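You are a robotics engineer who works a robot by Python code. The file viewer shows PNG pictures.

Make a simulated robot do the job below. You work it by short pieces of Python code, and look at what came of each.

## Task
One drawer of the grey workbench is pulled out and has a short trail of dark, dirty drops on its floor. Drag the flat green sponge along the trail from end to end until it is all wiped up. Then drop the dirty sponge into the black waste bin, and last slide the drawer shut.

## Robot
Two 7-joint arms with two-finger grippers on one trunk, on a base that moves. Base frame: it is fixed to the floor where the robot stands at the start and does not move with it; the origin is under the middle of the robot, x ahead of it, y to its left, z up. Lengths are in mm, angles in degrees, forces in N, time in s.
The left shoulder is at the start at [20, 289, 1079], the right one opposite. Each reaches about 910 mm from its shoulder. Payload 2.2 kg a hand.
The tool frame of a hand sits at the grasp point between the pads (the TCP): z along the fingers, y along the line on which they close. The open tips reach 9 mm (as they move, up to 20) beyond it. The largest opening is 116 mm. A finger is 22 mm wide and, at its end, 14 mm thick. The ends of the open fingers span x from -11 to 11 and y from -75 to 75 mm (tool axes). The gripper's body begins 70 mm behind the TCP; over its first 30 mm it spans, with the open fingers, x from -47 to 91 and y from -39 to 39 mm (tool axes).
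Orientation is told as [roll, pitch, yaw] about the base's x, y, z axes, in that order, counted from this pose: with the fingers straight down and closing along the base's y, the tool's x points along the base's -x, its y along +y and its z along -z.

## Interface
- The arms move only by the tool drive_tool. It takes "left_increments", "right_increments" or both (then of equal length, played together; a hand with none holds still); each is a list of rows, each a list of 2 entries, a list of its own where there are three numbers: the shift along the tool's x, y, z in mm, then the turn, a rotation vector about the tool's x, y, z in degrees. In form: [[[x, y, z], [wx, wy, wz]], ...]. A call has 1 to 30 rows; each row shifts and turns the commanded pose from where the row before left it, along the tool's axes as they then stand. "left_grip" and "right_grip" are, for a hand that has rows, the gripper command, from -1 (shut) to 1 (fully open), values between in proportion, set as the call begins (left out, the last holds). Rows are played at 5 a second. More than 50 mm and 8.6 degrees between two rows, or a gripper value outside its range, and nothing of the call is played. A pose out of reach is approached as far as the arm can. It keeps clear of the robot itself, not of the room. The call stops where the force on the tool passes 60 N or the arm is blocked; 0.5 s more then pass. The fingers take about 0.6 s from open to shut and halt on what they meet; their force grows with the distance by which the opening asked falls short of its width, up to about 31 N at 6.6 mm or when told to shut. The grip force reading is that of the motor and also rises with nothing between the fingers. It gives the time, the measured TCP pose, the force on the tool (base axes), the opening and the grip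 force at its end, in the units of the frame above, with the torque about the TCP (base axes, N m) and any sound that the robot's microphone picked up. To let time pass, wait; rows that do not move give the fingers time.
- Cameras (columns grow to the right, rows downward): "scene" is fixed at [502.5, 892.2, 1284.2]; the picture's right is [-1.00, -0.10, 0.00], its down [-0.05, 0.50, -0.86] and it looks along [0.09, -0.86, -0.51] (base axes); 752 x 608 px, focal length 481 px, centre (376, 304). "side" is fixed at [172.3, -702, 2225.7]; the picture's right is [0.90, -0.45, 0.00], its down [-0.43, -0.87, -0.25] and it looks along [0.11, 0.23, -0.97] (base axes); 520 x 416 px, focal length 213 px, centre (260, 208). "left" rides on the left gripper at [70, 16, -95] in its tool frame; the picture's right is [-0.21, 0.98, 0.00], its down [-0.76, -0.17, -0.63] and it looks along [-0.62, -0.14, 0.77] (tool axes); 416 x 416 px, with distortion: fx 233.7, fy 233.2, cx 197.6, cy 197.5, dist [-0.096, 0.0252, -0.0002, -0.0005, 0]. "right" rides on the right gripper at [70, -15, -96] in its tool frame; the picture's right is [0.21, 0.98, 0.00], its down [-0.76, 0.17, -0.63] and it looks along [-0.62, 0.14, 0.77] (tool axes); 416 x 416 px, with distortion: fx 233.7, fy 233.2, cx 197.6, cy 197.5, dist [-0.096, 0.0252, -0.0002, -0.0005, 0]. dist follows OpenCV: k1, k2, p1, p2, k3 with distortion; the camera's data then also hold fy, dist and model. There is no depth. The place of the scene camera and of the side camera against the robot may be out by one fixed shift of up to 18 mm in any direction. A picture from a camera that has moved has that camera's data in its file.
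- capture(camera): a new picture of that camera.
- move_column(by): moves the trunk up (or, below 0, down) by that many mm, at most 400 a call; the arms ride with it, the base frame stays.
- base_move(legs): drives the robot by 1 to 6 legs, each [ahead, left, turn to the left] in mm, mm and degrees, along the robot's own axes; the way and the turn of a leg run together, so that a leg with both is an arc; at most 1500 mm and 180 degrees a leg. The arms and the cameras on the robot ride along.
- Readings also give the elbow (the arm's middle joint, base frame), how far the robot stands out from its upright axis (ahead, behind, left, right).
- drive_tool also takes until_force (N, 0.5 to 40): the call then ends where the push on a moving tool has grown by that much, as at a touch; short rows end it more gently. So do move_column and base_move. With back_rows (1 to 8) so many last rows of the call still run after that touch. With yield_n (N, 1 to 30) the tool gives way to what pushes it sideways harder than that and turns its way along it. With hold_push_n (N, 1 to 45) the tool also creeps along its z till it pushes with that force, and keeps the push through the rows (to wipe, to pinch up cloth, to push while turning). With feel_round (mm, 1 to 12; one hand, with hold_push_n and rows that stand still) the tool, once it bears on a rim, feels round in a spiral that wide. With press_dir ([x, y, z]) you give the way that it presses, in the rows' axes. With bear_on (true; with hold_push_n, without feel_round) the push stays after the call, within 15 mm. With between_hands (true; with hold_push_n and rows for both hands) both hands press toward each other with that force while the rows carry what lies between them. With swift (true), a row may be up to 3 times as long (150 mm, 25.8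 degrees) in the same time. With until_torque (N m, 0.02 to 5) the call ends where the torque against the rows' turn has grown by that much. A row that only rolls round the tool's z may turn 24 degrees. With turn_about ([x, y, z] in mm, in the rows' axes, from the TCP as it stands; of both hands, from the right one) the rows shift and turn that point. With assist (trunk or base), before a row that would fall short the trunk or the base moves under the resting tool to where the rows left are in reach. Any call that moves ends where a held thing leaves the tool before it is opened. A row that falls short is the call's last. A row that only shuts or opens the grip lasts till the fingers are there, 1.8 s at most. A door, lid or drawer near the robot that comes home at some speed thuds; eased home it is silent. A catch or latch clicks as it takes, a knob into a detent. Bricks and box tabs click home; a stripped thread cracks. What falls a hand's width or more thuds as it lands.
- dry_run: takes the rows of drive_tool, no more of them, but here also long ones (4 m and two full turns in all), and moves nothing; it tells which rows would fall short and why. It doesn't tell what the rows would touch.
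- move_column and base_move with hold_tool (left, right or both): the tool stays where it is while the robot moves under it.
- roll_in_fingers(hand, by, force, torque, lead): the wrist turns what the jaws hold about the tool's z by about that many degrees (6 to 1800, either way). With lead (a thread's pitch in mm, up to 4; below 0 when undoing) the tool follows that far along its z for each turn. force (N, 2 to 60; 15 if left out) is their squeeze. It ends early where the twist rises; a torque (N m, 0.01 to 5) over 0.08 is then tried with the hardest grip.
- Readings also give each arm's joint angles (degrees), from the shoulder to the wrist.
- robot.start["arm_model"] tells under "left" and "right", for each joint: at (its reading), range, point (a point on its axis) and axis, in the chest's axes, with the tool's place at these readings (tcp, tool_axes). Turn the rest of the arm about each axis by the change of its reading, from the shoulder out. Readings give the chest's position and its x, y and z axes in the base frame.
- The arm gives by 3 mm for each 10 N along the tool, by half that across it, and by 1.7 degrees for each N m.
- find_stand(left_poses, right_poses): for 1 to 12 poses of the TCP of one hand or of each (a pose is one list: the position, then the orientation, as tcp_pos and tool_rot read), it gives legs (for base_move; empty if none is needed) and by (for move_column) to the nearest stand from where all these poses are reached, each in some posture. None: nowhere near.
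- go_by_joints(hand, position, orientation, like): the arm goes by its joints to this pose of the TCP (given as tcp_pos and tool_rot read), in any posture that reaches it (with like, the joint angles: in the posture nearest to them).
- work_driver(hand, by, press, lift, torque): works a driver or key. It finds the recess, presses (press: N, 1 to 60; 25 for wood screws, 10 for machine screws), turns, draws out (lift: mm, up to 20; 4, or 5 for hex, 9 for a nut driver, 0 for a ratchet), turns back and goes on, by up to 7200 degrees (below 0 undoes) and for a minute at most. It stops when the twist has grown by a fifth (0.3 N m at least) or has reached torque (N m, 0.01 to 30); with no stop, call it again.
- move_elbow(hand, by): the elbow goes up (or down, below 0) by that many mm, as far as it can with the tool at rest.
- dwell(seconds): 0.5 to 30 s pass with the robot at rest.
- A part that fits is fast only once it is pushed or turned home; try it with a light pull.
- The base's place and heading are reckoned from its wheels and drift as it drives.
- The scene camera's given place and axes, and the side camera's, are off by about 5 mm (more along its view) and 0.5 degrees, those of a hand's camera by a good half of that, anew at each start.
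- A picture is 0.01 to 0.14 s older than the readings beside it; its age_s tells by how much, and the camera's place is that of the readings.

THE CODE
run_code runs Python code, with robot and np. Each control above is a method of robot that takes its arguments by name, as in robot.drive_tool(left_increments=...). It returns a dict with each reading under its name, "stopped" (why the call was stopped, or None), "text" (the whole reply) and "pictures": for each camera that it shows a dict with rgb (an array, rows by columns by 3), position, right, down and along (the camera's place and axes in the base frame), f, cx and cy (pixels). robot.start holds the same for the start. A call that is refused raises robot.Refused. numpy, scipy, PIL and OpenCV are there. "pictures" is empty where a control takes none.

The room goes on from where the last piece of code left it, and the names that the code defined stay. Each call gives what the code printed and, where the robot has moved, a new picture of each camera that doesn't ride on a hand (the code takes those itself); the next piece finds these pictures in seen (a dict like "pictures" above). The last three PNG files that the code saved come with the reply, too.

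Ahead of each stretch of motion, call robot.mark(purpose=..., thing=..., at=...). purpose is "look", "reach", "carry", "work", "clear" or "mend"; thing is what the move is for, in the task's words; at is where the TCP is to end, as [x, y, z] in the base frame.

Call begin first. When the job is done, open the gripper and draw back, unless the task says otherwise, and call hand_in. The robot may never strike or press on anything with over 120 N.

Request:
begin()

```text
The code runs in /workdir/runs/start0.
time_s: 0.0
left_tcp_pos: [431.9, 337.3, 1159.0]
left_tool_rot: [0.0, 0.2, 0.0]
left_contact_force: [-0.8, -0.4, 0.5]
left_torque: [0.01, 0.05, 0.0]
left_width: 114.7
left_gripper_force: 0.0
left_joint angles: [170.0, -9.9, -17.1, 98.8, 12.8, -74.6, -18.9]
left_elbow: [110.1, 237.2, 1427.3]
right_tcp_pos: [401.6, -22.6, 1143.7]
right_tool_rot: [0.0, 0.1, 0.0]
right_contact_force: [-0.4, 0.5, 0.2]
right_torque: [0.02, 0.01, -0.01]
right_width: 114.5
right_gripper_force: 0.0
right_joint angles: [164.0, -5.0, 38.8, 91.2, -6.5, -73.2, 40.5]
right_elbow: [145.3, -237.1, 1420.5]
trunk travel left (down, up): [-223.0, 267.0]
robot x, y, heading: [-2.0, 1.8, -0.1]
stands out: [481.0, 313.0, 413.0, 350.0]
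chest position: [3.4, 0.3, 1078.5]
chest axes: [[1.0, 0.0, -0.003], [0.0, 1.0, -0.0011], [0.003, 0.0011, 1.0]]
at 0 s; pictures: scene, side
```

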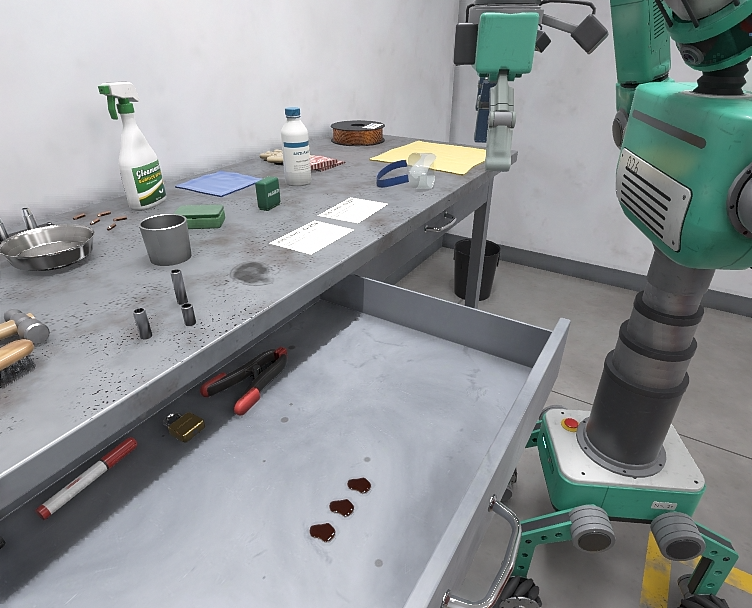

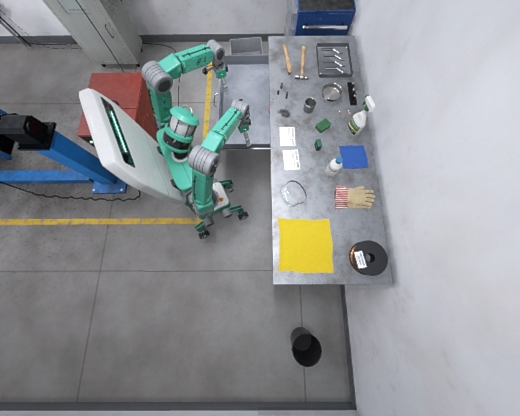

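```python
import numpy as np, cv2
from PIL import Image
s=robot.start
for k,v in s.items():
    if k not in('pictures','text'): print(k,v)
P={}
for c in ['scene','side','left','right']:
    r=robot.capture(camera=c)
    p=r['pictures'][c]; P[c]=p
    print(c,{k:v for k,v in p.items() if k!='rgb'})
def save(rgb,name,box=None,sc=2):
    im=Image.fromarray(np.asarray(rgb).astype(np.uint8))
    if box: im=im.crop(box)
    im=im.resize((int(im.width*sc),int(im.height*sc)),Image.BICUBIC); im.save(name)
save(P['left']['rgb'],'l.png'); save(P['right']['rgb'],'r.png'); save(P['side']['rgb'],'s.png',(180,0,420,210),5)
```

```text
stopped None
time_s 0.0
left_tcp_pos [431.9, 337.3, 1159.0]
left_tool_rot [0.0, 0.2, 0.0]
left_contact_force [-0.8, -0.4, 0.5]
left_torque [0.01, 0.05, 0.0]
left_width 114.7
left_gripper_force 0.0
left_joint angles [170.0, -9.9, -17.1, 98.8, 12.8, -74.6, -18.9]
left_elbow [110.1, 237.2, 1427.3]
right_tcp_pos [401.6, -22.6, 1143.7]
right_tool_rot [0.0, 0.1, 0.0]
right_contact_force [-0.4, 0.5, 0.2]
right_torque [0.02, 0.01, -0.01]
right_width 114.5
right_gripper_force 0.0
right_joint angles [164.0, -5.0, 38.8, 91.2, -6.5, -73.2, 40.5]
right_elbow [145.3, -237.1, 1420.5]
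trunk travel left (down, up) [-223.0, 267.0]
robot x, y, heading [-2.0, 1.8, -0.1]
stands out [481.0, 313.0, 413.0, 350.0]
chest position [3.4, 0.3, 1078.5]
chest axes [[1.0, 0.0, -0.003], [0.0, 1.0, -0.0011], [0.003, 0.0011, 1.0]]
arm_model {'left': {'at': [170.02, -9.89, -17.11, 98.83, 12.76, -74.6, -18.92], 'range': [[-66.0, 170.0], [-23.0, 147.0], [-147.0, 147.0], [2.0, 144.0], [-164.0, 164.0], [-115.0, 115.0], [-172.0, 172.0]], 'point': [[16.8, 214.4, 1.3], [16.8, 287.4, 1.4], [35.1, 268.5, 107.4], [107.6, 233.5, 351.2], [215.6, 263.2, 352.6], [424.3, 334.8, 293.1], [424.6, 334.8, 238.1]], 'axis': [[0.0, -1.0, -0.0011], [-0.9854, -0.0002, 0.1705], [-0.1679, 0.1728, -0.9705], [-0.2619, 0.9413, 0.2129], [-0.9133, -0.313, 0.2605], [0.3243, -0.946, 0.0003], [-0.005, -0.0014, 1.0]], 'slides': [False, False, False, False, False, False, False], 'tcp': [425.3, 335.0, 85.5], 'tool_axes': [[-1.0, -0.0001, -0.005], [-0.0001, 1.0, 0.0014], [0.005, 0.0014, -1.0]]}, 'right': {'at': [164.05, -4.98, 38.77, 91.19, -6.5, -73.22, 40.51], 'range': [[-66.0, 170.0], [-23.0, 147.0], [-147.0, 147.0], [2.0, 144.0], [-164.0, 164.0], [-115.0, 115.0], [-172.0, 172.0]], 'point': [[16.8, -216.8, 0.8], [16.8, -289.8, 0.8], [46.4, -280.4, 105.5], [138.4, -239.1, 341.5], [225.8, -169.1, 340.8], [392.6, -26.9, 276.1], [392.9, -26.9, 221.1]], 'axis': [[0.0, -1.0, -0.0011], [0.9623, 0.0003, -0.272], [0.2709, 0.0857, 0.9588], [-0.621, 0.7766, 0.106], [0.7297, 0.6222, -0.2835], [0.6493, -0.7605, 0.0025], [0.0057, 0.0016, -1.0]], 'slides': [False, False, False, False, False, False, False], 'tcp': [393.8, -26.6, 68.4], 'tool_axes': [[-1.0, 0.0002, -0.0057], [0.0002, 1.0, 0.0016], [0.0057, 0.0016, -1.0]]}}
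scene {'position': array([ 502.5,  892.2, 1284.2]), 'right': array([-0.9951, -0.0988,  0.    ]), 'down': array([-0.05  ,  0.5037, -0.8624]), 'along': array([ 0.0852, -0.8582, -0.5062]), 'f': 481.2, 'cx': 376.0, 'cy': 304.0, 'age_s': 0.054}
side {'position': array([ 172.3, -702. , 2225.7]), 'right': array([ 0.8953, -0.4455,  0.    ]), 'down': array([-0.4309, -0.866 , -0.2538]), 'along': array([ 0.1131,  0.2273, -0.9672]), 'f': 212.6, 'cx': 260.0, 'cy': 208.0, 'age_s': 0.095}
left {'position': array([ 360.7,  353.5, 1255.5]), 'right': array([ 2.144e-01,  9.767e-01, -7.000e-04]), 'down': array([ 0.7573, -0.1657,  0.6316]), 'along': array([ 0.6169, -0.136 , -0.7753]), 'f': 233.7, 'cx': 197.6, 'cy': 197.5, 'fy': 233.2, 'dist': array([-0.096 ,  0.0252, -0.0002, -0.0005,  0.    ]), 'model': 'radial', 'age_s': 0.017}
right {'position': array([ 330.2,  -38.1, 1239.5]), 'right': array([-0.2132,  0.977 , -0.0016]), 'down': array([0.7564, 0.1661, 0.6328]), 'along': array([ 0.6184,  0.1337, -0.7744]), 'f': 233.7, 'cx': 197.6, 'cy': 197.5, 'fy': 233.2, 'dist': array([-0.096 ,  0.0252, -0.0002, -0.0005,  0.    ]), 'model': 'radial', 'age_s': 0.039}
at 0 s; pictures: l.png, r.png, s.png
```

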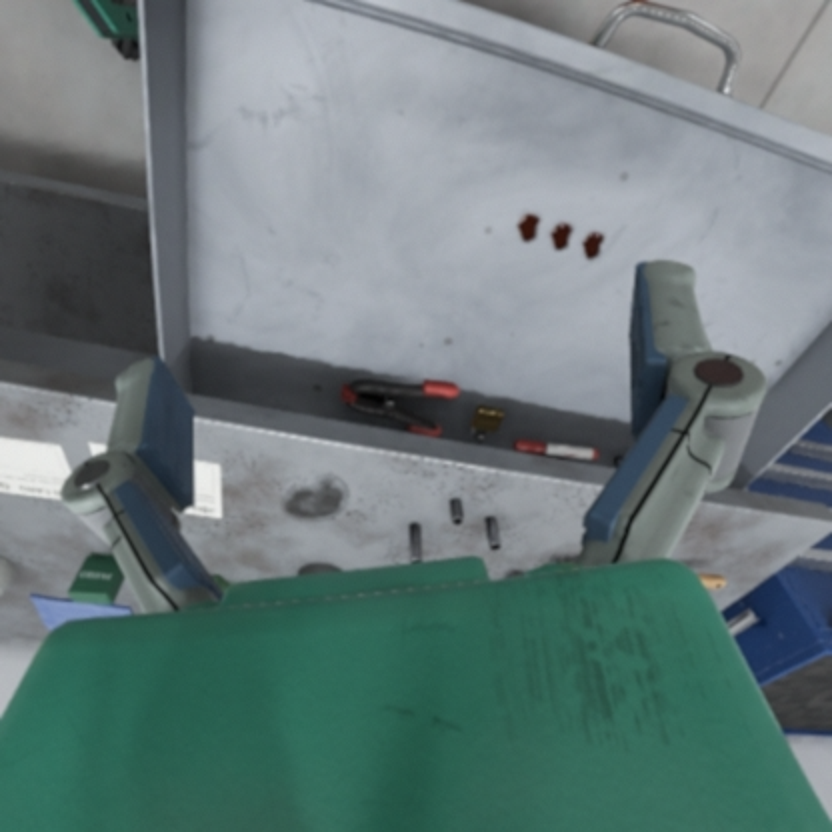

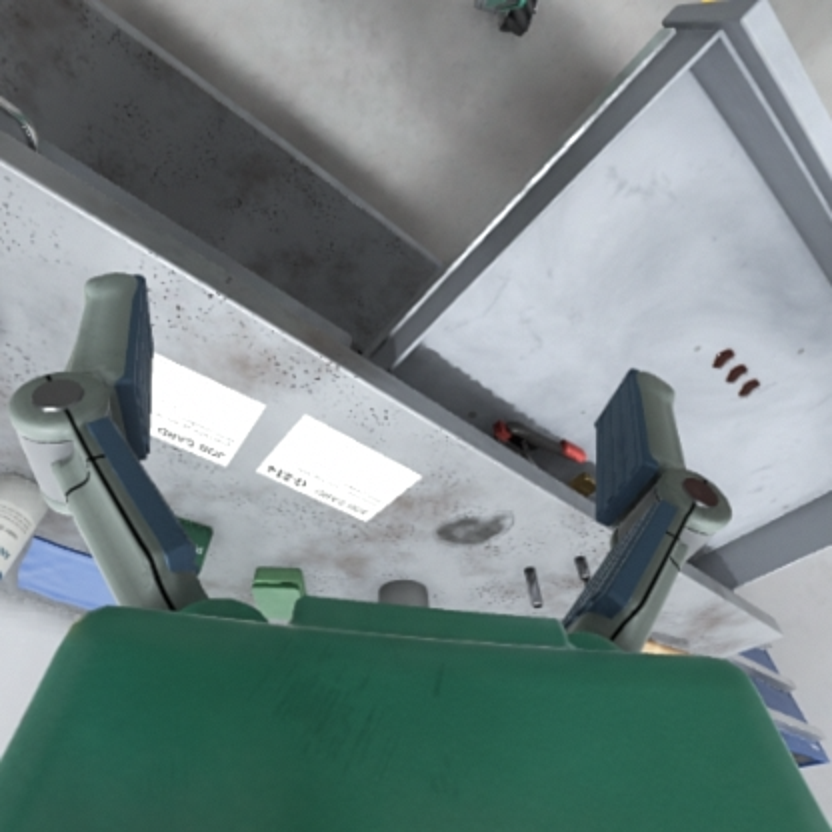

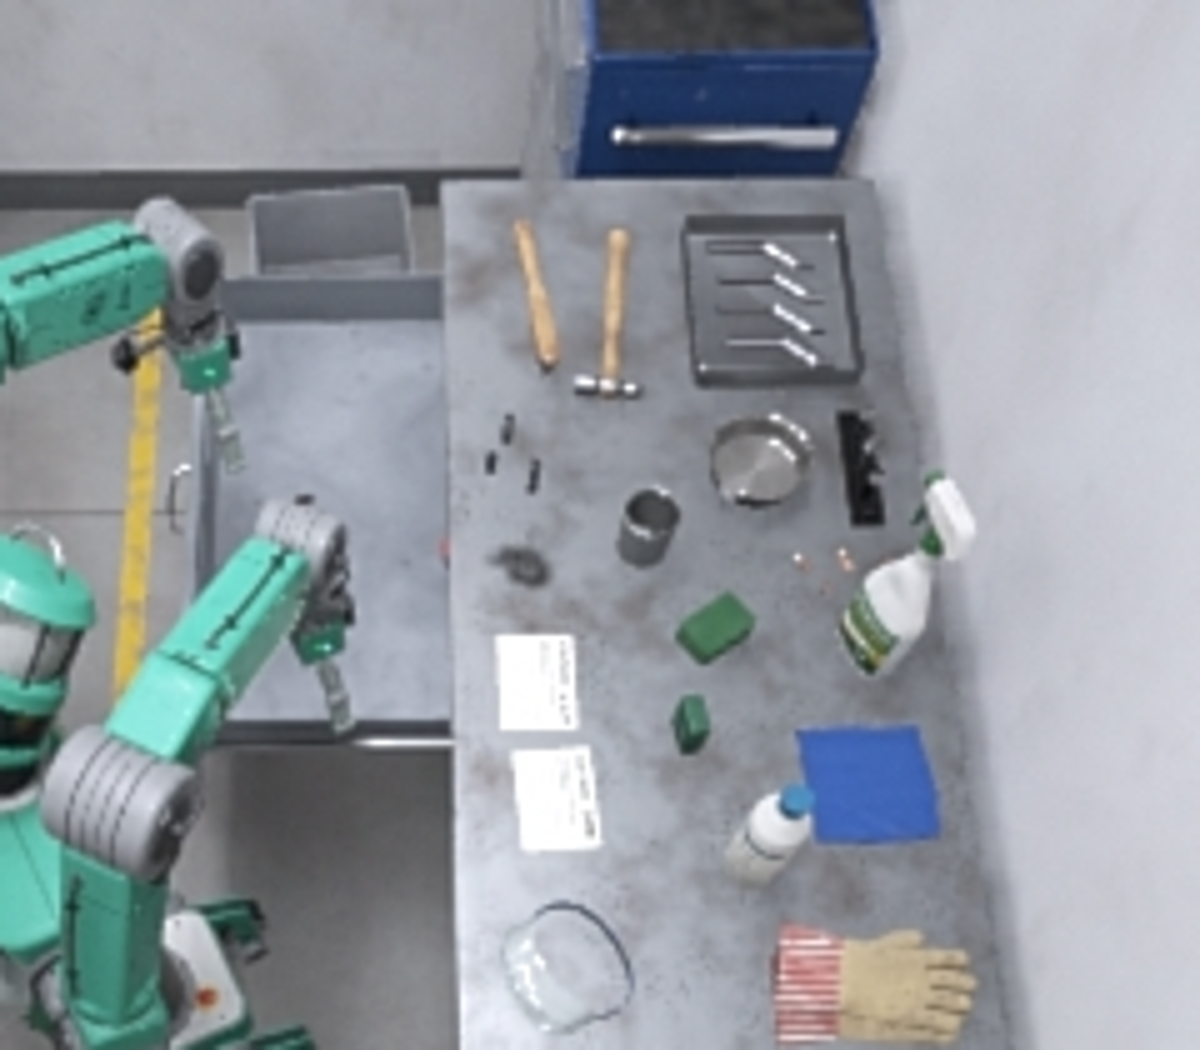

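```python
def ray(p,u,v):
    if 'dist' in p:
        K=np.array([[p['f'],0,p['cx']],[0,p['fy'],p['cy']],[0,0,1.]])
        x,y=cv2.undistortPoints(np.array([[[u,v]]],float),K,np.array(p['dist']))[0,0]
    else: x,y=(u-p['cx'])/p['f'],(v-p['cy'])/p['f']
    d=np.array(p['along'])+x*np.array(p['right'])+y*np.array(p['down'])
    return np.array(p['position'],float),d/np.linalg.norm(d)
def atz(p,u,v,z):
    o,d=ray(p,u,v); return o+d*(z-o[2])/d[2]
def tri(obs):
    A=np.zeros((3,3));b=np.zeros(3);rs=[]
    for p,u,v in obs:
        o,d=ray(p,u,v);M=np.eye(3)-np.outer(d,d);A+=M;b+=M@o;rs.append((o,M))
    X=np.linalg.solve(A,b)
    return X.round(1),[round(float(np.linalg.norm(M@(X-o))),1) for o,M in rs]
def proj(p,X):
    d=np.array(X,float)-p['position'];x=d@p['right']/(d@p['along']);y=d@p['down']/(d@p['along'])
    if 'dist' in p:
        k1,k2,p1,p2,k3=p['dist'];r2=x*x+y*y;g=1+k1*r2+k2*r2*r2
        x,y=x*g+2*p1*x*y+p2*(r2+2*x*x),y*g+p1*(r2+2*y*y)+2*p2*x*y
        return np.array([p['cx']+p['f']*x,p['cy']+p['fy']*y])
    return np.array([p['cx']+p['f']*x,p['cy']+p['f']*y])
from PIL import ImageDraw
def zoom(p,name,box,sc,step=10,pts=()):
    im=Image.fromarray(np.asarray(p['rgb']).astype(np.uint8)).crop(box)
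    im=im.resize((int(im.width*sc),int(im.height*sc)),Image.BICUBIC);d=ImageDraw.Draw(im)
    for u in range(-(-box[0]//step)*step,box[2],step):
        x=(u-box[0]+.5)*sc; d.line([x,0,x,8],fill='red'); d.text((x+2,8),str(u),fill='red')
    for v in range(-(-box[1]//step)*step,box[3],step):
        y=(v-box[1]+.5)*sc; d.line([0,y,8,y],fill='red'); d.text((10,y-4),str(v),fill='red')
    for X in pts:
        u,v=proj(p,X);x=(u-box[0]+.5)*sc;y=(v-box[1]+.5)*sc;d.ellipse([x-3,y-3,x+3,y+3],outline='magenta')
    im.save(name)
from scipy import ndimage as ni
def drops(p,box):
    a=p['rgb'].astype(int);m=(a[...,0]-a[...,2]>10)&(a.sum(2)<260)
    mm=np.zeros_like(m);mm[box[1]:box[3],box[0]:box[2]]=1;m&=mm
    m=ni.binary_fill_holes(m)
    l,n=ni.label(m);return [(ni.center_of_mass(l==i)[::-1],(l==i).sum()) for i in range(1,n+1) if (l==i).sum()>8]
D={'scene':drops(P['scene'],(290,460,390,560)),'left':drops(P['left'],(250,100,310,135)),'right':drops(P['right'],(350,168,385,202))}
print(D)
for i in range(3):
    print(tri([(P[c],*D[c][i][0]) for c in D]),tri([(P[c],*D[c][i][0]) for c in ['left','right']]))
zoom(P['scene'],'a.png',(130,160,290,280),7)
zoom(P['side'],'b.png',(295,90,345,160),14,5)
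zoom(P['right'],'c.png',(80,250,230,320),7)
```

```text
{'scene': [((np.float64(359.1255060728745), np.float64(484.53036437246965)), np.int64(247)), ((np.float64(341.81533101045295), np.float64(506.801393728223)), np.int64(287)), ((np.float64(322.3957703927492), np.float64(531.4441087613293)), np.int64(331))], 'left': [((np.float64(263.975), np.float64(113.325)), np.int64(80)), ((np.float64(280.1095890410959), np.float64(117.6986301369863)), np.int64(73)), ((np.float64(295.8550724637681), np.float64(122.0)), np.int64(69))], 'right': [((np.float64(361.1707317073171), np.float64(178.53658536585365)), np.int64(41)), ((np.float64(367.5882352941176), np.float64(186.05882352941177)), np.int64(34)), ((np.float64(373.9032258064516), np.float64(193.09677419354838)), np.int64(31))]}
(array([566.4, 459.6, 744.6]), [1.9, 2.8, 1.1]) (array([564.6, 458.6, 746.5]), [1.8, 1.8])
(array([584.3, 495.5, 743.8]), [1.9, 3.0, 1.3]) (array([582.4, 494.2, 745.8]), [2.0, 2.0])
(array([602.3, 531.9, 743. ]), [2.3, 3.3, 1.3]) (array([599.7, 530.1, 745.6]), [2.0, 2.0])
at 0 s; pictures: a.png, b.png, c.png
```

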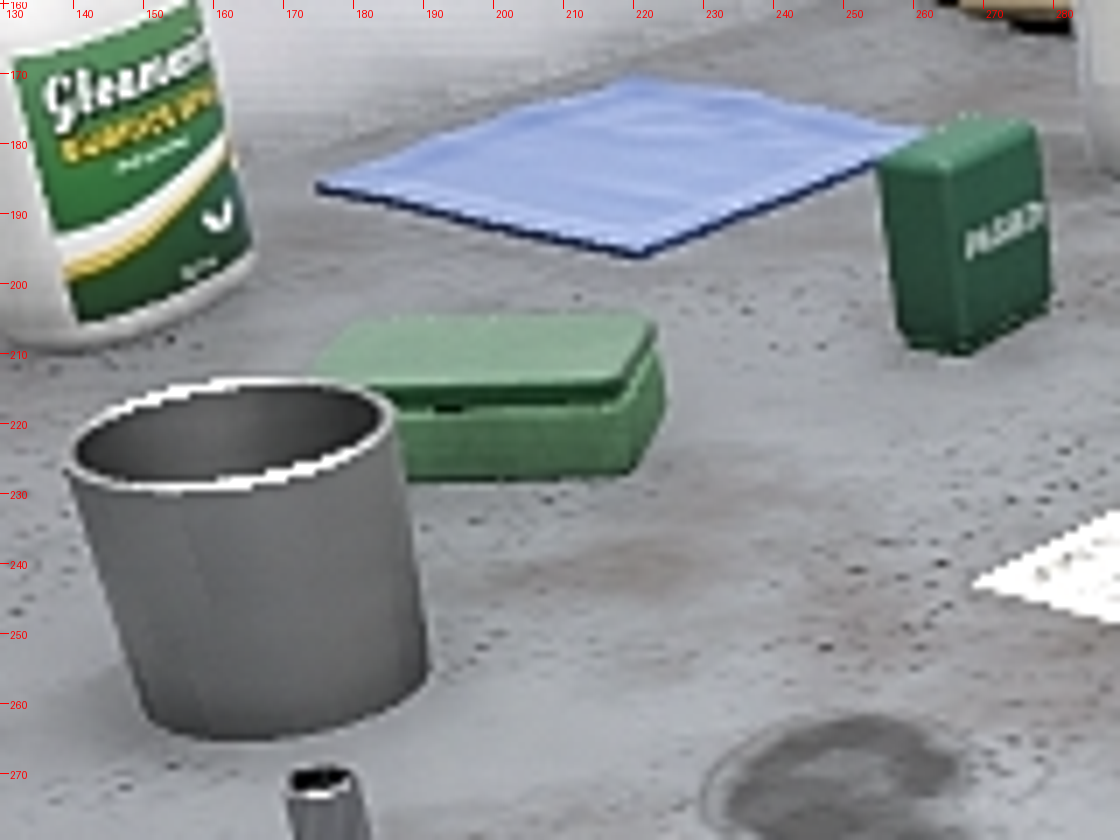

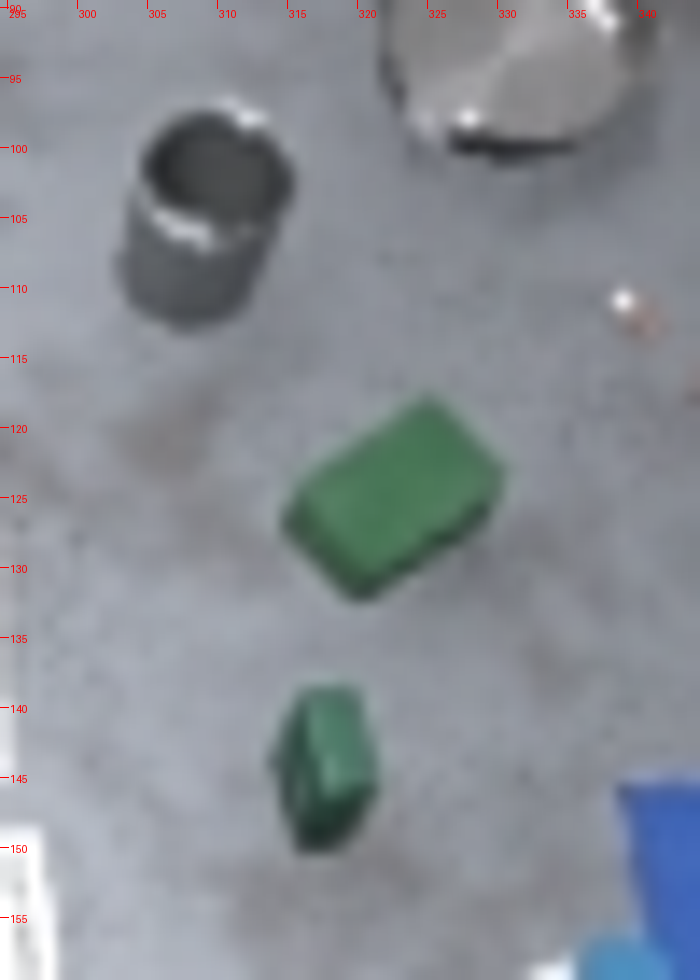

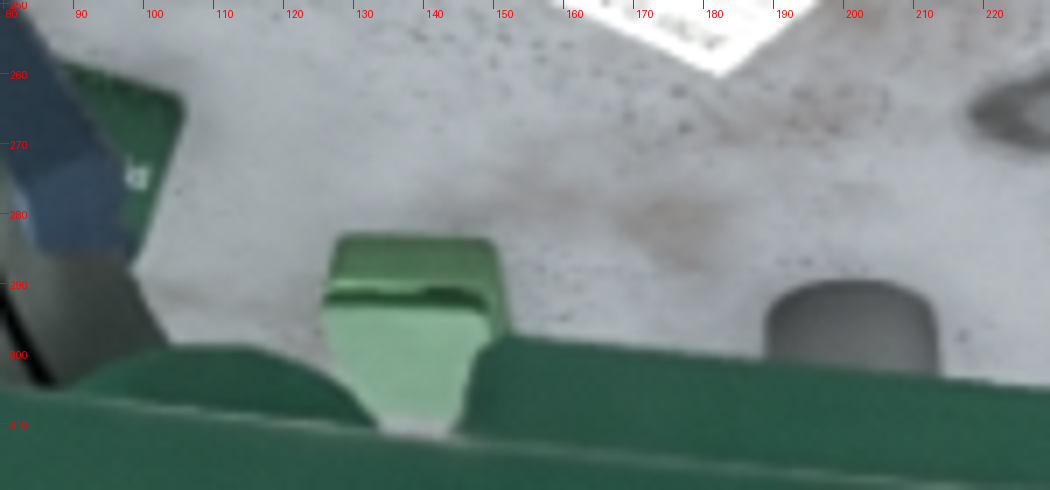

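```python
S,Sd,L,Rr=P['scene'],P['side'],P['left'],P['right']
# paper corners
print('paper',tri([(S,268.3,243),(Rr,182,260.5),(Sd,180+575/5-.5,634/5-.5),(L,110.5,258.5)]))
print('paper',tri([(S,311,254),(Rr,210.5,239),(Sd,180+496/5-.5,635/5-.5),(L,110,231.5)]))
print('paper',tri([(S,354,229.5),(Rr,152,207),(Sd,180+501/5-.5,729/5-.5)]))
print('paper',tri([(S,313,220),(Rr,127.5,235.5),(Sd,180+579/5-.5,729/5-.5)]))
print('sponge near left bottom',tri([(S,219.8,227.5),(Rr,150,283.5),(Sd,314.5,127)]))
print('sponge near right bottom',tri([(S,224.5,217.5),(Rr,127.5,283),(Sd,320,132.5)]))
print('sponge near left top',tri([(S,218,214),(Rr,149,294),(Sd,315.8,123.8)]))
print('sponge near right top',tri([(S,222.8,204.5),(Rr,125.7,293),(Sd,321.2,129.2)]))
zoom(S,'a.png',(290,240,600,608),3,20)
zoom(Sd,'b.png',(250,260,400,400),7,10)
zoom(S,'c.png',(420,200,540,320),7,10)
```

```text
paper (array([804.6,  29.3, 902.5]), [1.2, 4.5, 13.6, 9.7])
paper (array([705.8,  77.2, 905.3]), [1.0, 5.2, 10.8, 9.2])
paper (array([644.3, -55.9, 906.1]), [1.5, 6.8, 7.6])
paper (array([ 742. , -102.6,  904.9]), [0.5, 6.5, 6.8])
sponge near left bottom (array([932.3, -37.9, 905.2]), [2.5, 7.5, 9.4])
sponge near right bottom (array([943.4, -96.6, 906.6]), [1.9, 9.3, 10.9])
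sponge near left top (array([932.6, -36.5, 936.5]), [4.5, 7.6, 11.3])
sponge near right top (array([942.8, -94.3, 937.9]), [3.4, 10.6, 13.4])
at 0 s; pictures: a.png, b.png, c.png
```

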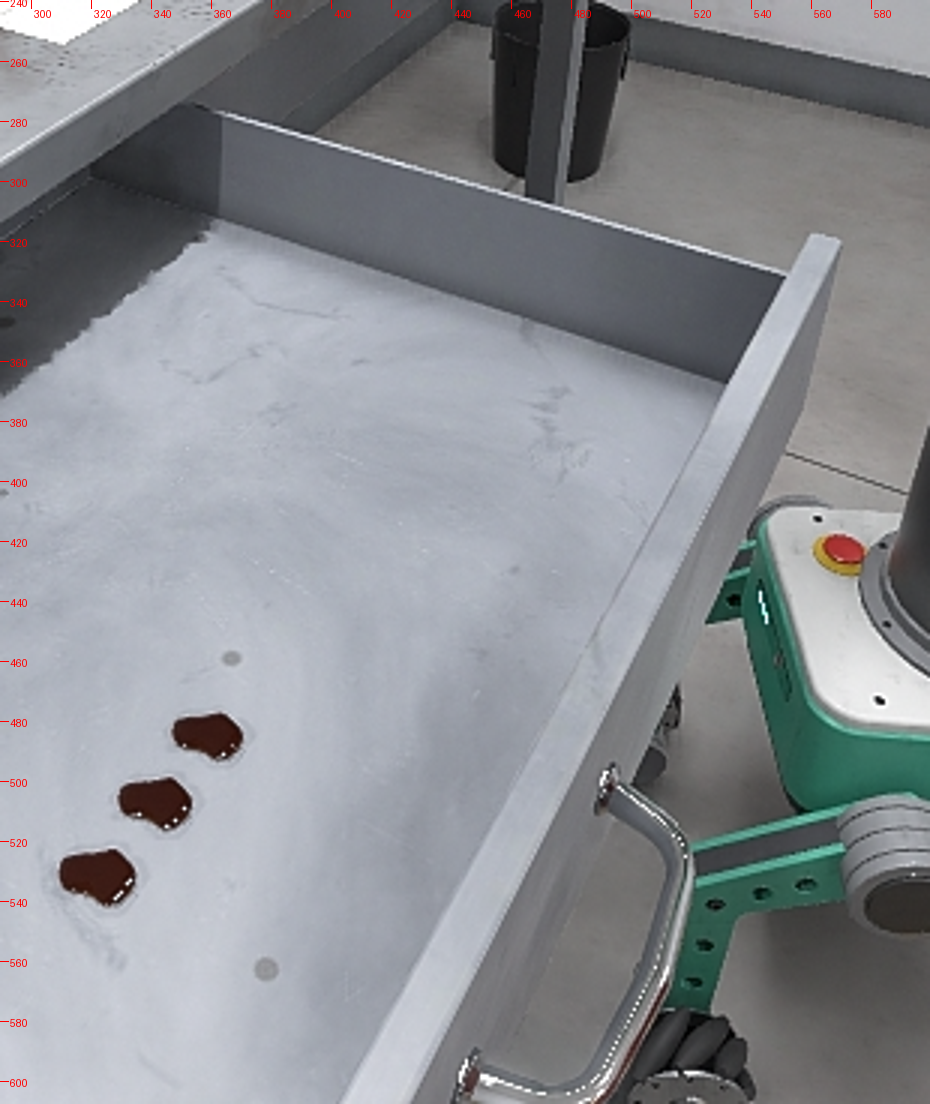

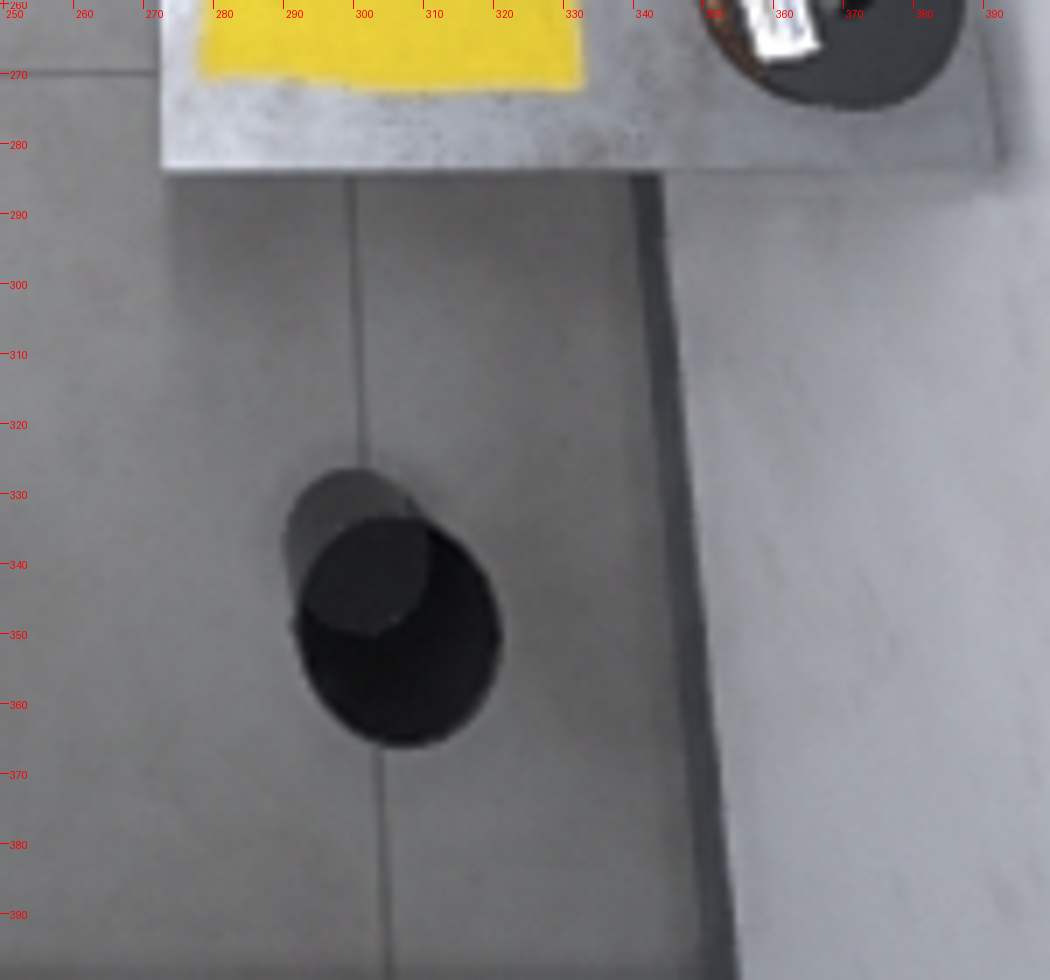

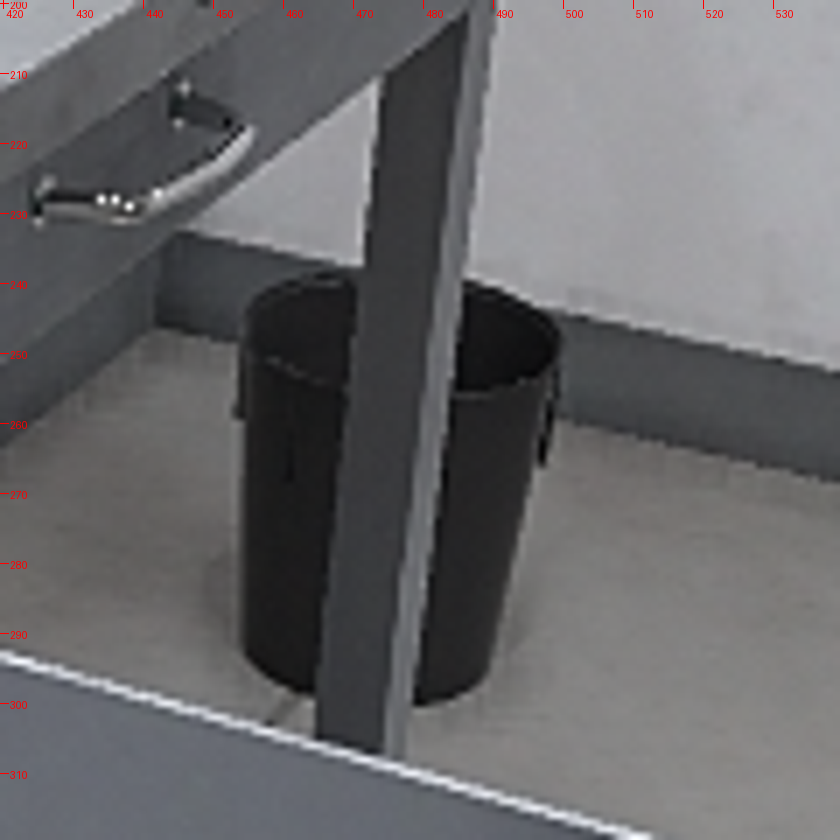

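```python
th=np.radians(-26.45); U=np.array([np.cos(th),np.sin(th),0]); V=np.array([-np.sin(th),np.cos(th),0]); Z=np.array([0,0,1.])
def uv(X): X=np.array(X,float); return np.array([X@U,X@V,X[2]]).round(1)
def W(u,v,z): return u*U+v*V+z*Z
for n,(u,v) in dict(fl=(268,36),fr=(272.5,283.5),br=(392,283.5),bl=(354,36)).items(): print('bench',n,atz(Sd,u,v,904).round(),uv(atz(Sd,u,v,904)))
print('bench edge scene',uv(atz(S,290,291.5,904)),uv(atz(S,0,472,904)),uv(atz(S,420,211.5,904)))
print('bench edge left',uv(atz(L,98,209,904)),uv(atz(L,298,241,904)))
X=tri([(S,477,247),(Sd,306.7,349.7)]);print('bin rim',X,uv(X[0]))
for u,v in [(292.3,349),(321,350),(305,333.3),(308,366)]: print(uv(atz(Sd,u,v,X[0][2])))
print('bin base',uv(atz(Sd,300.5,338,0)),uv(atz(S,472,293,0)))
X=tri([(S,569.5,319.5),(Rr,338,2.5)]);print('front corner outer',X,uv(X[0]))
X=tri([(S,559.5,317.3),(Rr,331,10)]);print('front corner inner',X,uv(X[0]))
X=tri([(S,492,502),(L,297,24),(Sd,218,105)]);print('handle r',X,uv(X[0]))
X=tri([(S,446,598),(L,361,48),(Sd,219,93.5)]);print('handle l',X,uv(X[0]))
X=tri([(S,511,562),(L,340,9),(Sd,214.3,99)]);print('handle mid',X,uv(X[0]))
for i in range(3): print(uv(tri([(P[c],*D[c][i][0]) for c in D])[0]))
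print('drawer floor',uv(atz(Sd,255,63.5,744)),uv(atz(S,400,323,744)),uv(atz(L,95,100,744)))
for n,(u,v,z) in dict(cup=(310,102,975),soap=(318.5,142,960),spray=(355,127,904),bottle=(331,172,904),red1=(91,73,500),red2=(150,73,500),red3=(78,135,500),lift=(126,192,0),lift2=(126,150,0),wall=(250,402,0),wheel1=(244,215,50),wheel2=(204,235,50),yellow=(207,110,0),yellow2=(100,221,0)).items(): print(n,atz(Sd,u,v,z).round(),uv(atz(Sd,u,v,z)))
print('sponge top corners side',[atz(Sd,u,v,936).round() for u,v in [(315.8,123.8),(321.2,129.2),(330.7,123),(325,117.7)]])
print('sponge top corners scene',[atz(S,u,v,936).round() for u,v in [(218,214),(222.8,204.5),(179.5,204.7),(173,214)]])
zoom(Sd,'a.png',(0,0,300,260),4,20)
```

```text
bench fl [1032.  879.  904.] [ 532.3 1246.3  904. ]
bench fr [ 188. -835.  904.] [ 540.4 -663.8  904. ]
bench br [  817. -1148.   904.] [1243.1 -663.9  904. ]
bench bl [1660.  566.  904.] [1234.1 1246.2  904. ]
bench edge scene [537.3 514.5 904. ] [535.9 944.8 904. ] [535.9  60.5 904. ]
bench edge left [523.  355.2 904. ] [513.9 807.  904. ]
bin rim (array([  208.5, -1473.6,   266.2]), [2.8, 2.8]) [  843.  -1226.5   266.2]
[  729.1 -1220.7   266.2]
[  961.5 -1227.9   266.2]
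[  838.3 -1106.6   266.2]
[  849.7 -1340.1   266.2]
bin base [  844.7 -1221.2     0. ] [  833.1 -1211.4     0. ]
front corner outer (array([252.5, 152.9, 834.7]), [15.1, 15.1]) [158.  249.4 834.7]
front corner inner (array([265.3, 146.6, 834.9]), [12.5, 12.5]) [172.2 249.4 834.9]
handle r (array([406.7, 516.8, 812.2]), [4.5, 12.1, 11.4]) [133.9 643.9 812.2]
handle l (array([461.4, 627.3, 802.4]), [1.6, 7.2, 7.6]) [133.7 767.2 802.4]
handle mid (array([399.1, 585.2, 809.4]), [6.8, 12.1, 14.1]) [ 96.7 701.7 809.4]
[302.4 663.8 744.6]
[302.4 703.9 743.8]
[302.3 744.5 743. ]
drawer floor [ 423.2 1147.4  744. ] [458.1 282.7 744. ] [359.8 297.1 744. ]
cup [973. 123. 975.] [816.9 543.4 975. ]
soap [ 875. -170.  960.] [859.  237.7 960. ]
spray [1201. -158.  904.] [1145.5  393.2  904. ]
bottle [ 866. -380.  904.] [944.6  45.5 904. ]
red1 [-523. 1720.  500.] [-1234.9  1306.9   500. ]
red2 [   8. 1455.  500.] [-640.7 1306.9  500. ]
red3 [-819. 1075.  500.] [-1211.7   597.5   500. ]
lift [-811.  644.    0.] [-1012.7   215.2     0. ]
lift2 [-655. 1143.    0.] [-1095.2   731.7     0. ]
wall [ -426. -1708.     0.] [  379.5 -1719.1     0. ]
wheel1 [ 243. -184.   50.] [299.1 -56.6  50. ]
wheel2 [-214. -191.   50.] [-106.5 -266.5   50. ]
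yellow [ 404. 1229.    0.] [-185.5 1280.1    0. ]
yellow2 [-1157.   452.     0.] [-1237.5  -110.6     0. ]
sponge top corners side [array([944., -27., 936.]), array([956., -82., 936.]), array([1041.,  -68.,  936.]), array([1027.,  -13.,  936.])]
sponge top corners scene [array([928., -37., 936.]), array([940., -96., 936.]), array([1035.,  -86.,  936.]), array([1022.,  -27.,  936.])]
at 0 s; pictures: a.png
```

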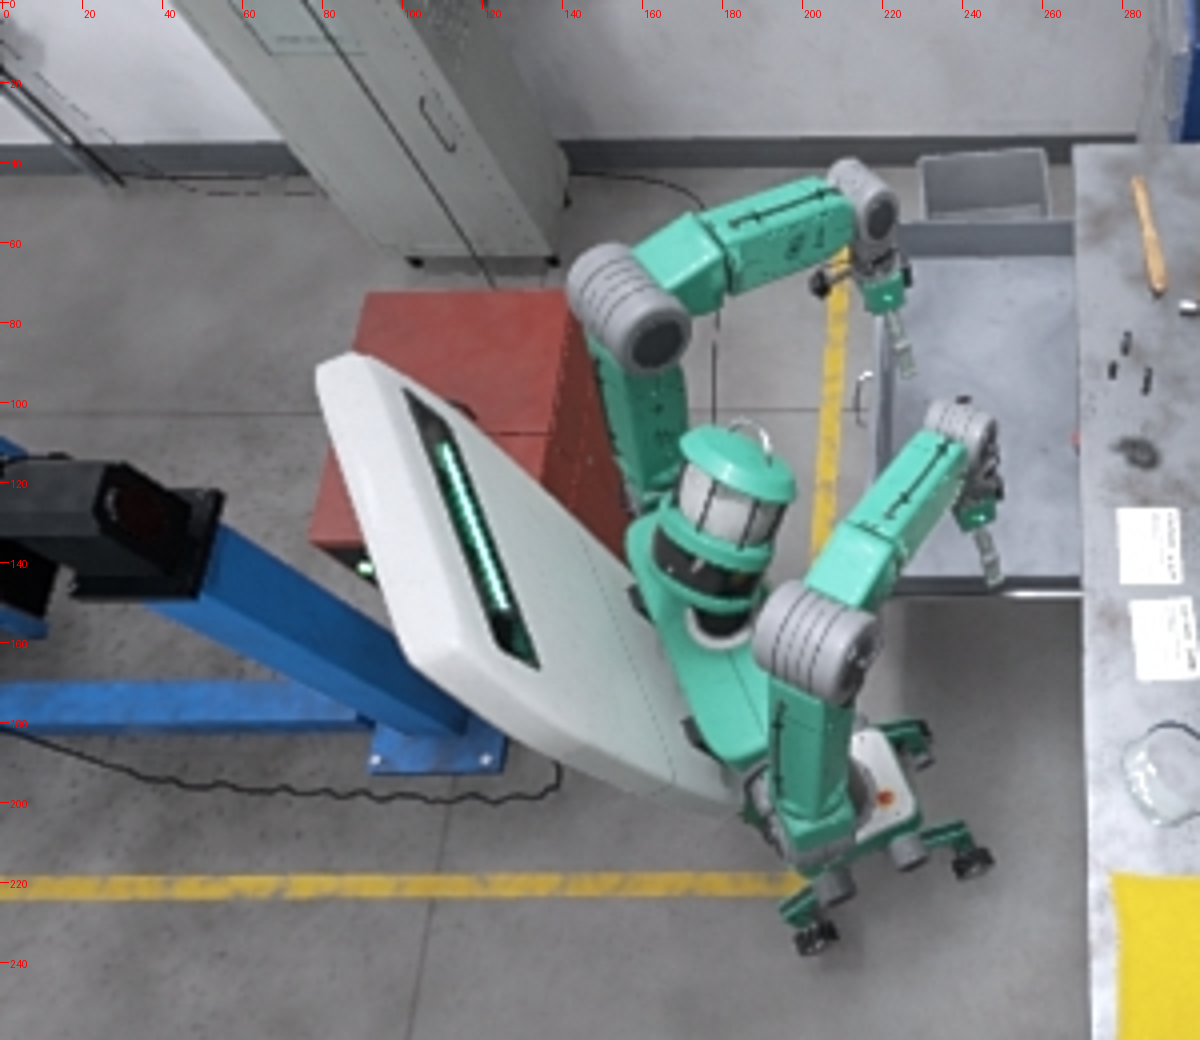

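```python
from scipy.spatial.transform import Rotation as Rot
from scipy.optimize import least_squares
for z in (0,100,200,300,400,500,600):
    print(z,uv(atz(Rr,100,41,z)),uv(atz(Rr,215,128,z)),uv(atz(L,5,87,z)),uv(atz(L,70,99,z)))
def aty(p,u,v,y):
    o,d=ray(p,u,v); return (o+d*(y-o[1])/d[1]).round()
print('chest',aty(S,616,190,0),aty(S,616,190,-60),aty(S,700,268,60),aty(S,660,250,0),aty(S,640,90,-100))
print('base top',atz(S,546,412,250).round(),atz(S,560,480,250).round(),atz(S,703,487,250).round())
AM=s['arm_model']
def fk(q,h='left'):
    m=AM[h];R=np.eye(3);t=np.zeros(3);pts=[]
    for i in range(7):
        a=np.array(m['axis'][i]);p=np.array(m['point'][i]);pts.append(R@p+t)
        Ri=Rot.from_rotvec(a/np.linalg.norm(a)*np.radians(q[i]-m['at'][i])).as_matrix()
        t=R@(p-Ri@p)+t;R=R@Ri
    return R@np.array(m['tcp'])+t,R@np.array(m['tool_axes']).T,pts
R0=np.diag([-1.,1,-1])
def rpy2R(r): return Rot.from_euler('xyz',r,degrees=True).as_matrix()@R0
def R2rpy(R): return Rot.from_matrix(R@R0.T).as_euler('xyz',degrees=True)
def Rz(a): return Rot.from_euler('z',a,degrees=True).as_matrix()
def ik(p,R,q0,h='left'):
    lo,hi=np.array(AM[h]['range']).T
    def f(q):
        P_,R_,_=fk(q,h);return np.r_[P_-p,300*Rot.from_matrix(R_@R.T).as_rotvec(),0.05*(q-q0)]
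    r=least_squares(f,np.clip(q0,lo+.01,hi-.01),bounds=(lo,hi));return r.x,np.linalg.norm(r.fun[:6])
def sim(stand,poses,q,cz=1078,h='left'):
    c=np.array([stand[0],stand[1],cz]);Rb=Rz(stand[2])
    for p,r in poses:
        p1=Rb.T@(np.array(p)-c);R1=Rb.T@rpy2R(r);p0,Ra,_=fk(q,h);rv=Rot.from_matrix(R1@Ra.T).as_rotvec();e=0
        for t in np.linspace(0,1,9)[1:]:
            q,ee=ik(p0+(p1-p0)*t,Rot.from_rotvec(rv*t).as_matrix()@Ra,q,h);e=max(e,ee)
        print(p,r,q.round(),round(e,1),'elbow',(Rb@fk(q,h)[2][3]+c).round())
    return q
q0=np.array(s['left_joint angles'])
for st in [(240,0,0),(210,0,-6)]:
    print(st);sim(st,[((905,382,1060),(0,0,35)),((905,382,932),(0,0,35)),((890,382,1060),(0,0,35)),((330,590,1000),(0,0,0)),((302,600,772),(0,0,0)),((302,810,772),(0,0,0)),((302,810,1000),(0,0,0))],q0)
print(robot.find_stand(left_poses=[[981,-61,932,0,0,8],[981,-61,1060,0,0,8],[*W(302,600,772),0,0,-26.5],[*W(302,810,772),0,0,-26.5]])['text'])
```

```text
0 [ 659.8 -184.3    0. ] [653.9 508.3   0. ] [ 674.7 -443.1    0. ] [666.  -98.5   0. ]
100 [ 631.8 -160.4  100. ] [626.4 476.4 100. ] [ 634.2 -369.8  100. ] [626.1 -52.7 100. ]
200 [ 603.8 -136.4  200. ] [598.8 444.5 200. ] [ 593.6 -296.5  200. ] [586.2  -6.8 200. ]
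300 [ 575.8 -112.4  300. ] [571.3 412.6 300. ] [ 553.1 -223.2  300. ] [546.4  39.  300. ]
400 [547.7 -88.4 400. ] [543.8 380.7 400. ] [ 512.5 -149.9  400. ] [506.5  84.9 400. ]
500 [519.7 -64.4 500. ] [516.2 348.8 500. ] [471.9 -76.6 500. ] [466.7 130.7 500. ]
600 [491.7 -40.4 600. ] [488.7 316.9 600. ] [431.4  -3.3 600. ] [426.8 176.6 600. ]
chest [ 156.    0. 1022.] [ 132.  -60. 1004.] [  0.  60. 902.] [ 47.   0. 909.] [ 120. -100. 1177.]
base top [  92. -261.  250.] [108.  -4. 250.] [-254.  -18.  250.]
(240, 0, 0)
(905, 382, 1060) (0, 0, 35) [123.   0. -25.  39.  21. -87.  19.] 0.0 elbow [ 577.  302. 1254.]
(905, 382, 932) (0, 0, 35) [118.  -1. -24.  52.  23. -70.  17.] 0.0 elbow [ 592.  290. 1225.]
(890, 382, 1060) (0, 0, 35) [127.  -1. -25.  47.  21. -84.  18.] 0.0 elbow [ 565.  292. 1276.]
(330, 590, 1000) (0, 0, 0) [170.   4. -80. 133.  14. -43. -90.] 0.0 elbow [ 324.  340. 1435.]
(302, 600, 772) (0, 0, 0) [ 170.   44.  -78.  134.   42.   -2. -124.] 1.1 elbow [ 304.  562. 1315.]
(302, 810, 772) (0, 0, 0) [ 148.   54.  -76.   91.   35.  -36. -111.] 0.0 elbow [ 363.  600. 1236.]
(302, 810, 1000) (0, 0, 0) [ 154.   33.  -92.   90.   31.  -62. -108.] 0.0 elbow [ 381.  510. 1341.]
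(210, 0, -6)
(905, 382, 1060) (0, 0, 35) [123.   6. -28.  38.  21. -87.  19.] 0.0 elbow [ 578.  301. 1253.]
(905, 382, 932) (0, 0, 35) [118.   4. -26.  51.  22. -70.  16.] 0.0 elbow [ 592.  290. 1225.]
(890, 382, 1060) (0, 0, 35) [127.   4. -29.  47.  20. -84.  18.] 0.0 elbow [ 565.  292. 1276.]
(330, 590, 1000) (0, 0, 0) [170.   5. -86. 133.  14. -43. -91.] 0.0 elbow [ 326.  340. 1434.]
(302, 600, 772) (0, 0, 0) [ 170.   45.  -84.  133.   76.   -6. -156.] 0.4 elbow [ 329.  555. 1313.]
(302, 810, 772) (0, 0, 0) [ 139.   56.  -81.   91.   52.  -43. -121.] 0.0 elbow [ 408.  589. 1212.]
(302, 810, 1000) (0, 0, 0) [ 145.   38. -103.   89.   45.  -69. -117.] 0.0 elbow [ 430.  513. 1305.]
legs: [[300.0, -75.0, 0.0], [0.0, 0.0, -30.0]]
by: 100.0
at 0 s; pictures: scene, side
```

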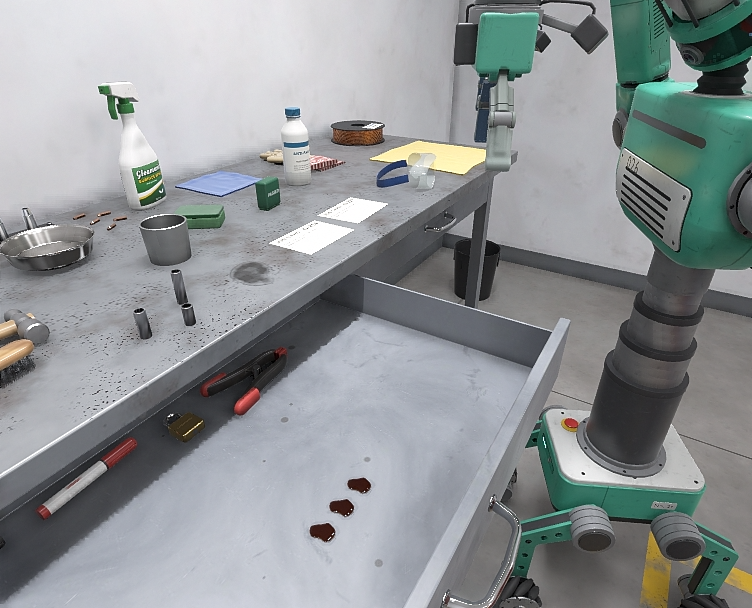

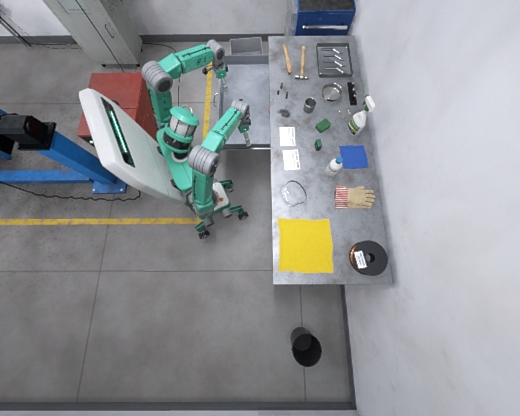

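```python
def leg_to(cur,u,v,hb):
    X=W(u,v,0); h=hb+np.degrees(th); dth=np.radians(h-cur[2])
    d=(Rz(cur[2]).T@(X-np.array([cur[0],cur[1],0])))[:2]
    if abs(dth)>1e-4:
        M=np.array([[np.sin(dth),-(1-np.cos(dth))],[1-np.cos(dth),np.sin(dth)]])/dth; d=np.linalg.solve(M,d)
    return [float(d[0]),float(d[1]),float(np.degrees(dth))],[X[0],X[1],h]
sim((255,-70,0),[((905,382,1040),(0,0,35)),((905,382,932),(0,0,35)),((890,382,1040),(0,0,35)),((330,700,1000),(0,0,0)),((302,810,772),(0,0,0)),((302,600,772),(0,0,0)),((302,600,1000),(0,0,0))],q0)
lg,_=leg_to(s['robot x, y, heading'],255,-70,0);print(lg)
robot.mark(purpose='reach',thing='flat green sponge',at=[981,-61,932])
r=robot.base_move(legs=[lg]);print(r['text'])
def cap(c): return robot.capture(camera=c)['pictures'][c]
L1=cap('left');R1=cap('right')
save(L1['rgb'],'l.png');save(R1['rgb'],'r.png')
print(uv([*r['robot x, y, heading'][:2],0]),uv(r['left_tcp_pos']))
```

```text
(905, 382, 1040) (0, 0, 35) [123.   5. -27.  42.  20. -84.  13.] 0.0 elbow [ 588.  265. 1255.]
(905, 382, 932) (0, 0, 35) [118.   5. -25.  52.  21. -70.  11.] 0.0 elbow [ 603.  259. 1228.]
(890, 382, 1040) (0, 0, 35) [127.   4. -27.  50.  19. -80.  11.] 0.0 elbow [ 578.  257. 1275.]
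(330, 700, 1000) (0, 0, 0) [170.  27. -84.  99.   9. -53. -90.] 0.0 elbow [ 328.  412. 1384.]
(302, 810, 772) (0, 0, 0) [166.  64. -81.  73.   8. -43. -92.] 0.0 elbow [ 306.  559. 1205.]
(302, 600, 772) (0, 0, 0) [ 170.   47.  -82.  122.   20.  -12. -104.] 0.0 elbow [ 315.  503. 1303.]
(302, 600, 1000) (0, 0, 0) [ 168.   14.  -89.  120.   16.  -46. -100.] 0.0 elbow [ 340.  338. 1417.]
[236.7741539301838, -128.7024954935297, -26.349999999999998]
time_s: 2.5
left_tcp_pos: [738.8, -56.4, 1159.9]
left_tool_rot: [-0.1, 0.1, -25.4]
left_contact_force: [-0.3, 0.1, 0.9]
left_torque: [-0.04, -0.01, 0.01]
left_width: 114.7
left_gripper_force: 0.1
left_joint angles: [170.0, -9.9, -17.1, 98.8, 12.8, -74.7, -18.9]
left_elbow: [403.2, -14.5, 1431.2]
right_tcp_pos: [554.1, -371.1, 1143.4]
right_tool_rot: [-0.2, 0.1, -25.3]
right_contact_force: [0.2, 0.3, -1.2]
right_torque: [-0.04, 0.0, -0.01]
right_width: 114.5
right_gripper_force: 0.0
right_joint angles: [164.0, -5.0, 38.7, 91.2, -6.5, -73.3, 40.5]
right_elbow: [230.2, -452.1, 1417.7]
trunk travel left (down, up): [-223.0, 267.0]
robot x, y, heading: [202.6, -173.9, -25.4]
stands out: [481.0, 314.0, 413.0, 350.0]
chest position: [206.6, -178.0, 1078.8]
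chest axes: [[0.9033, -0.4291, -0.0028], [0.4291, 0.9033, -0.0011], [0.003, -0.0002, 1.0]]
[258.9 -65.5   0. ] [ 686.6  278.6 1159.9]
at 3 s; pictures: scene, side, l.png, r.png
```

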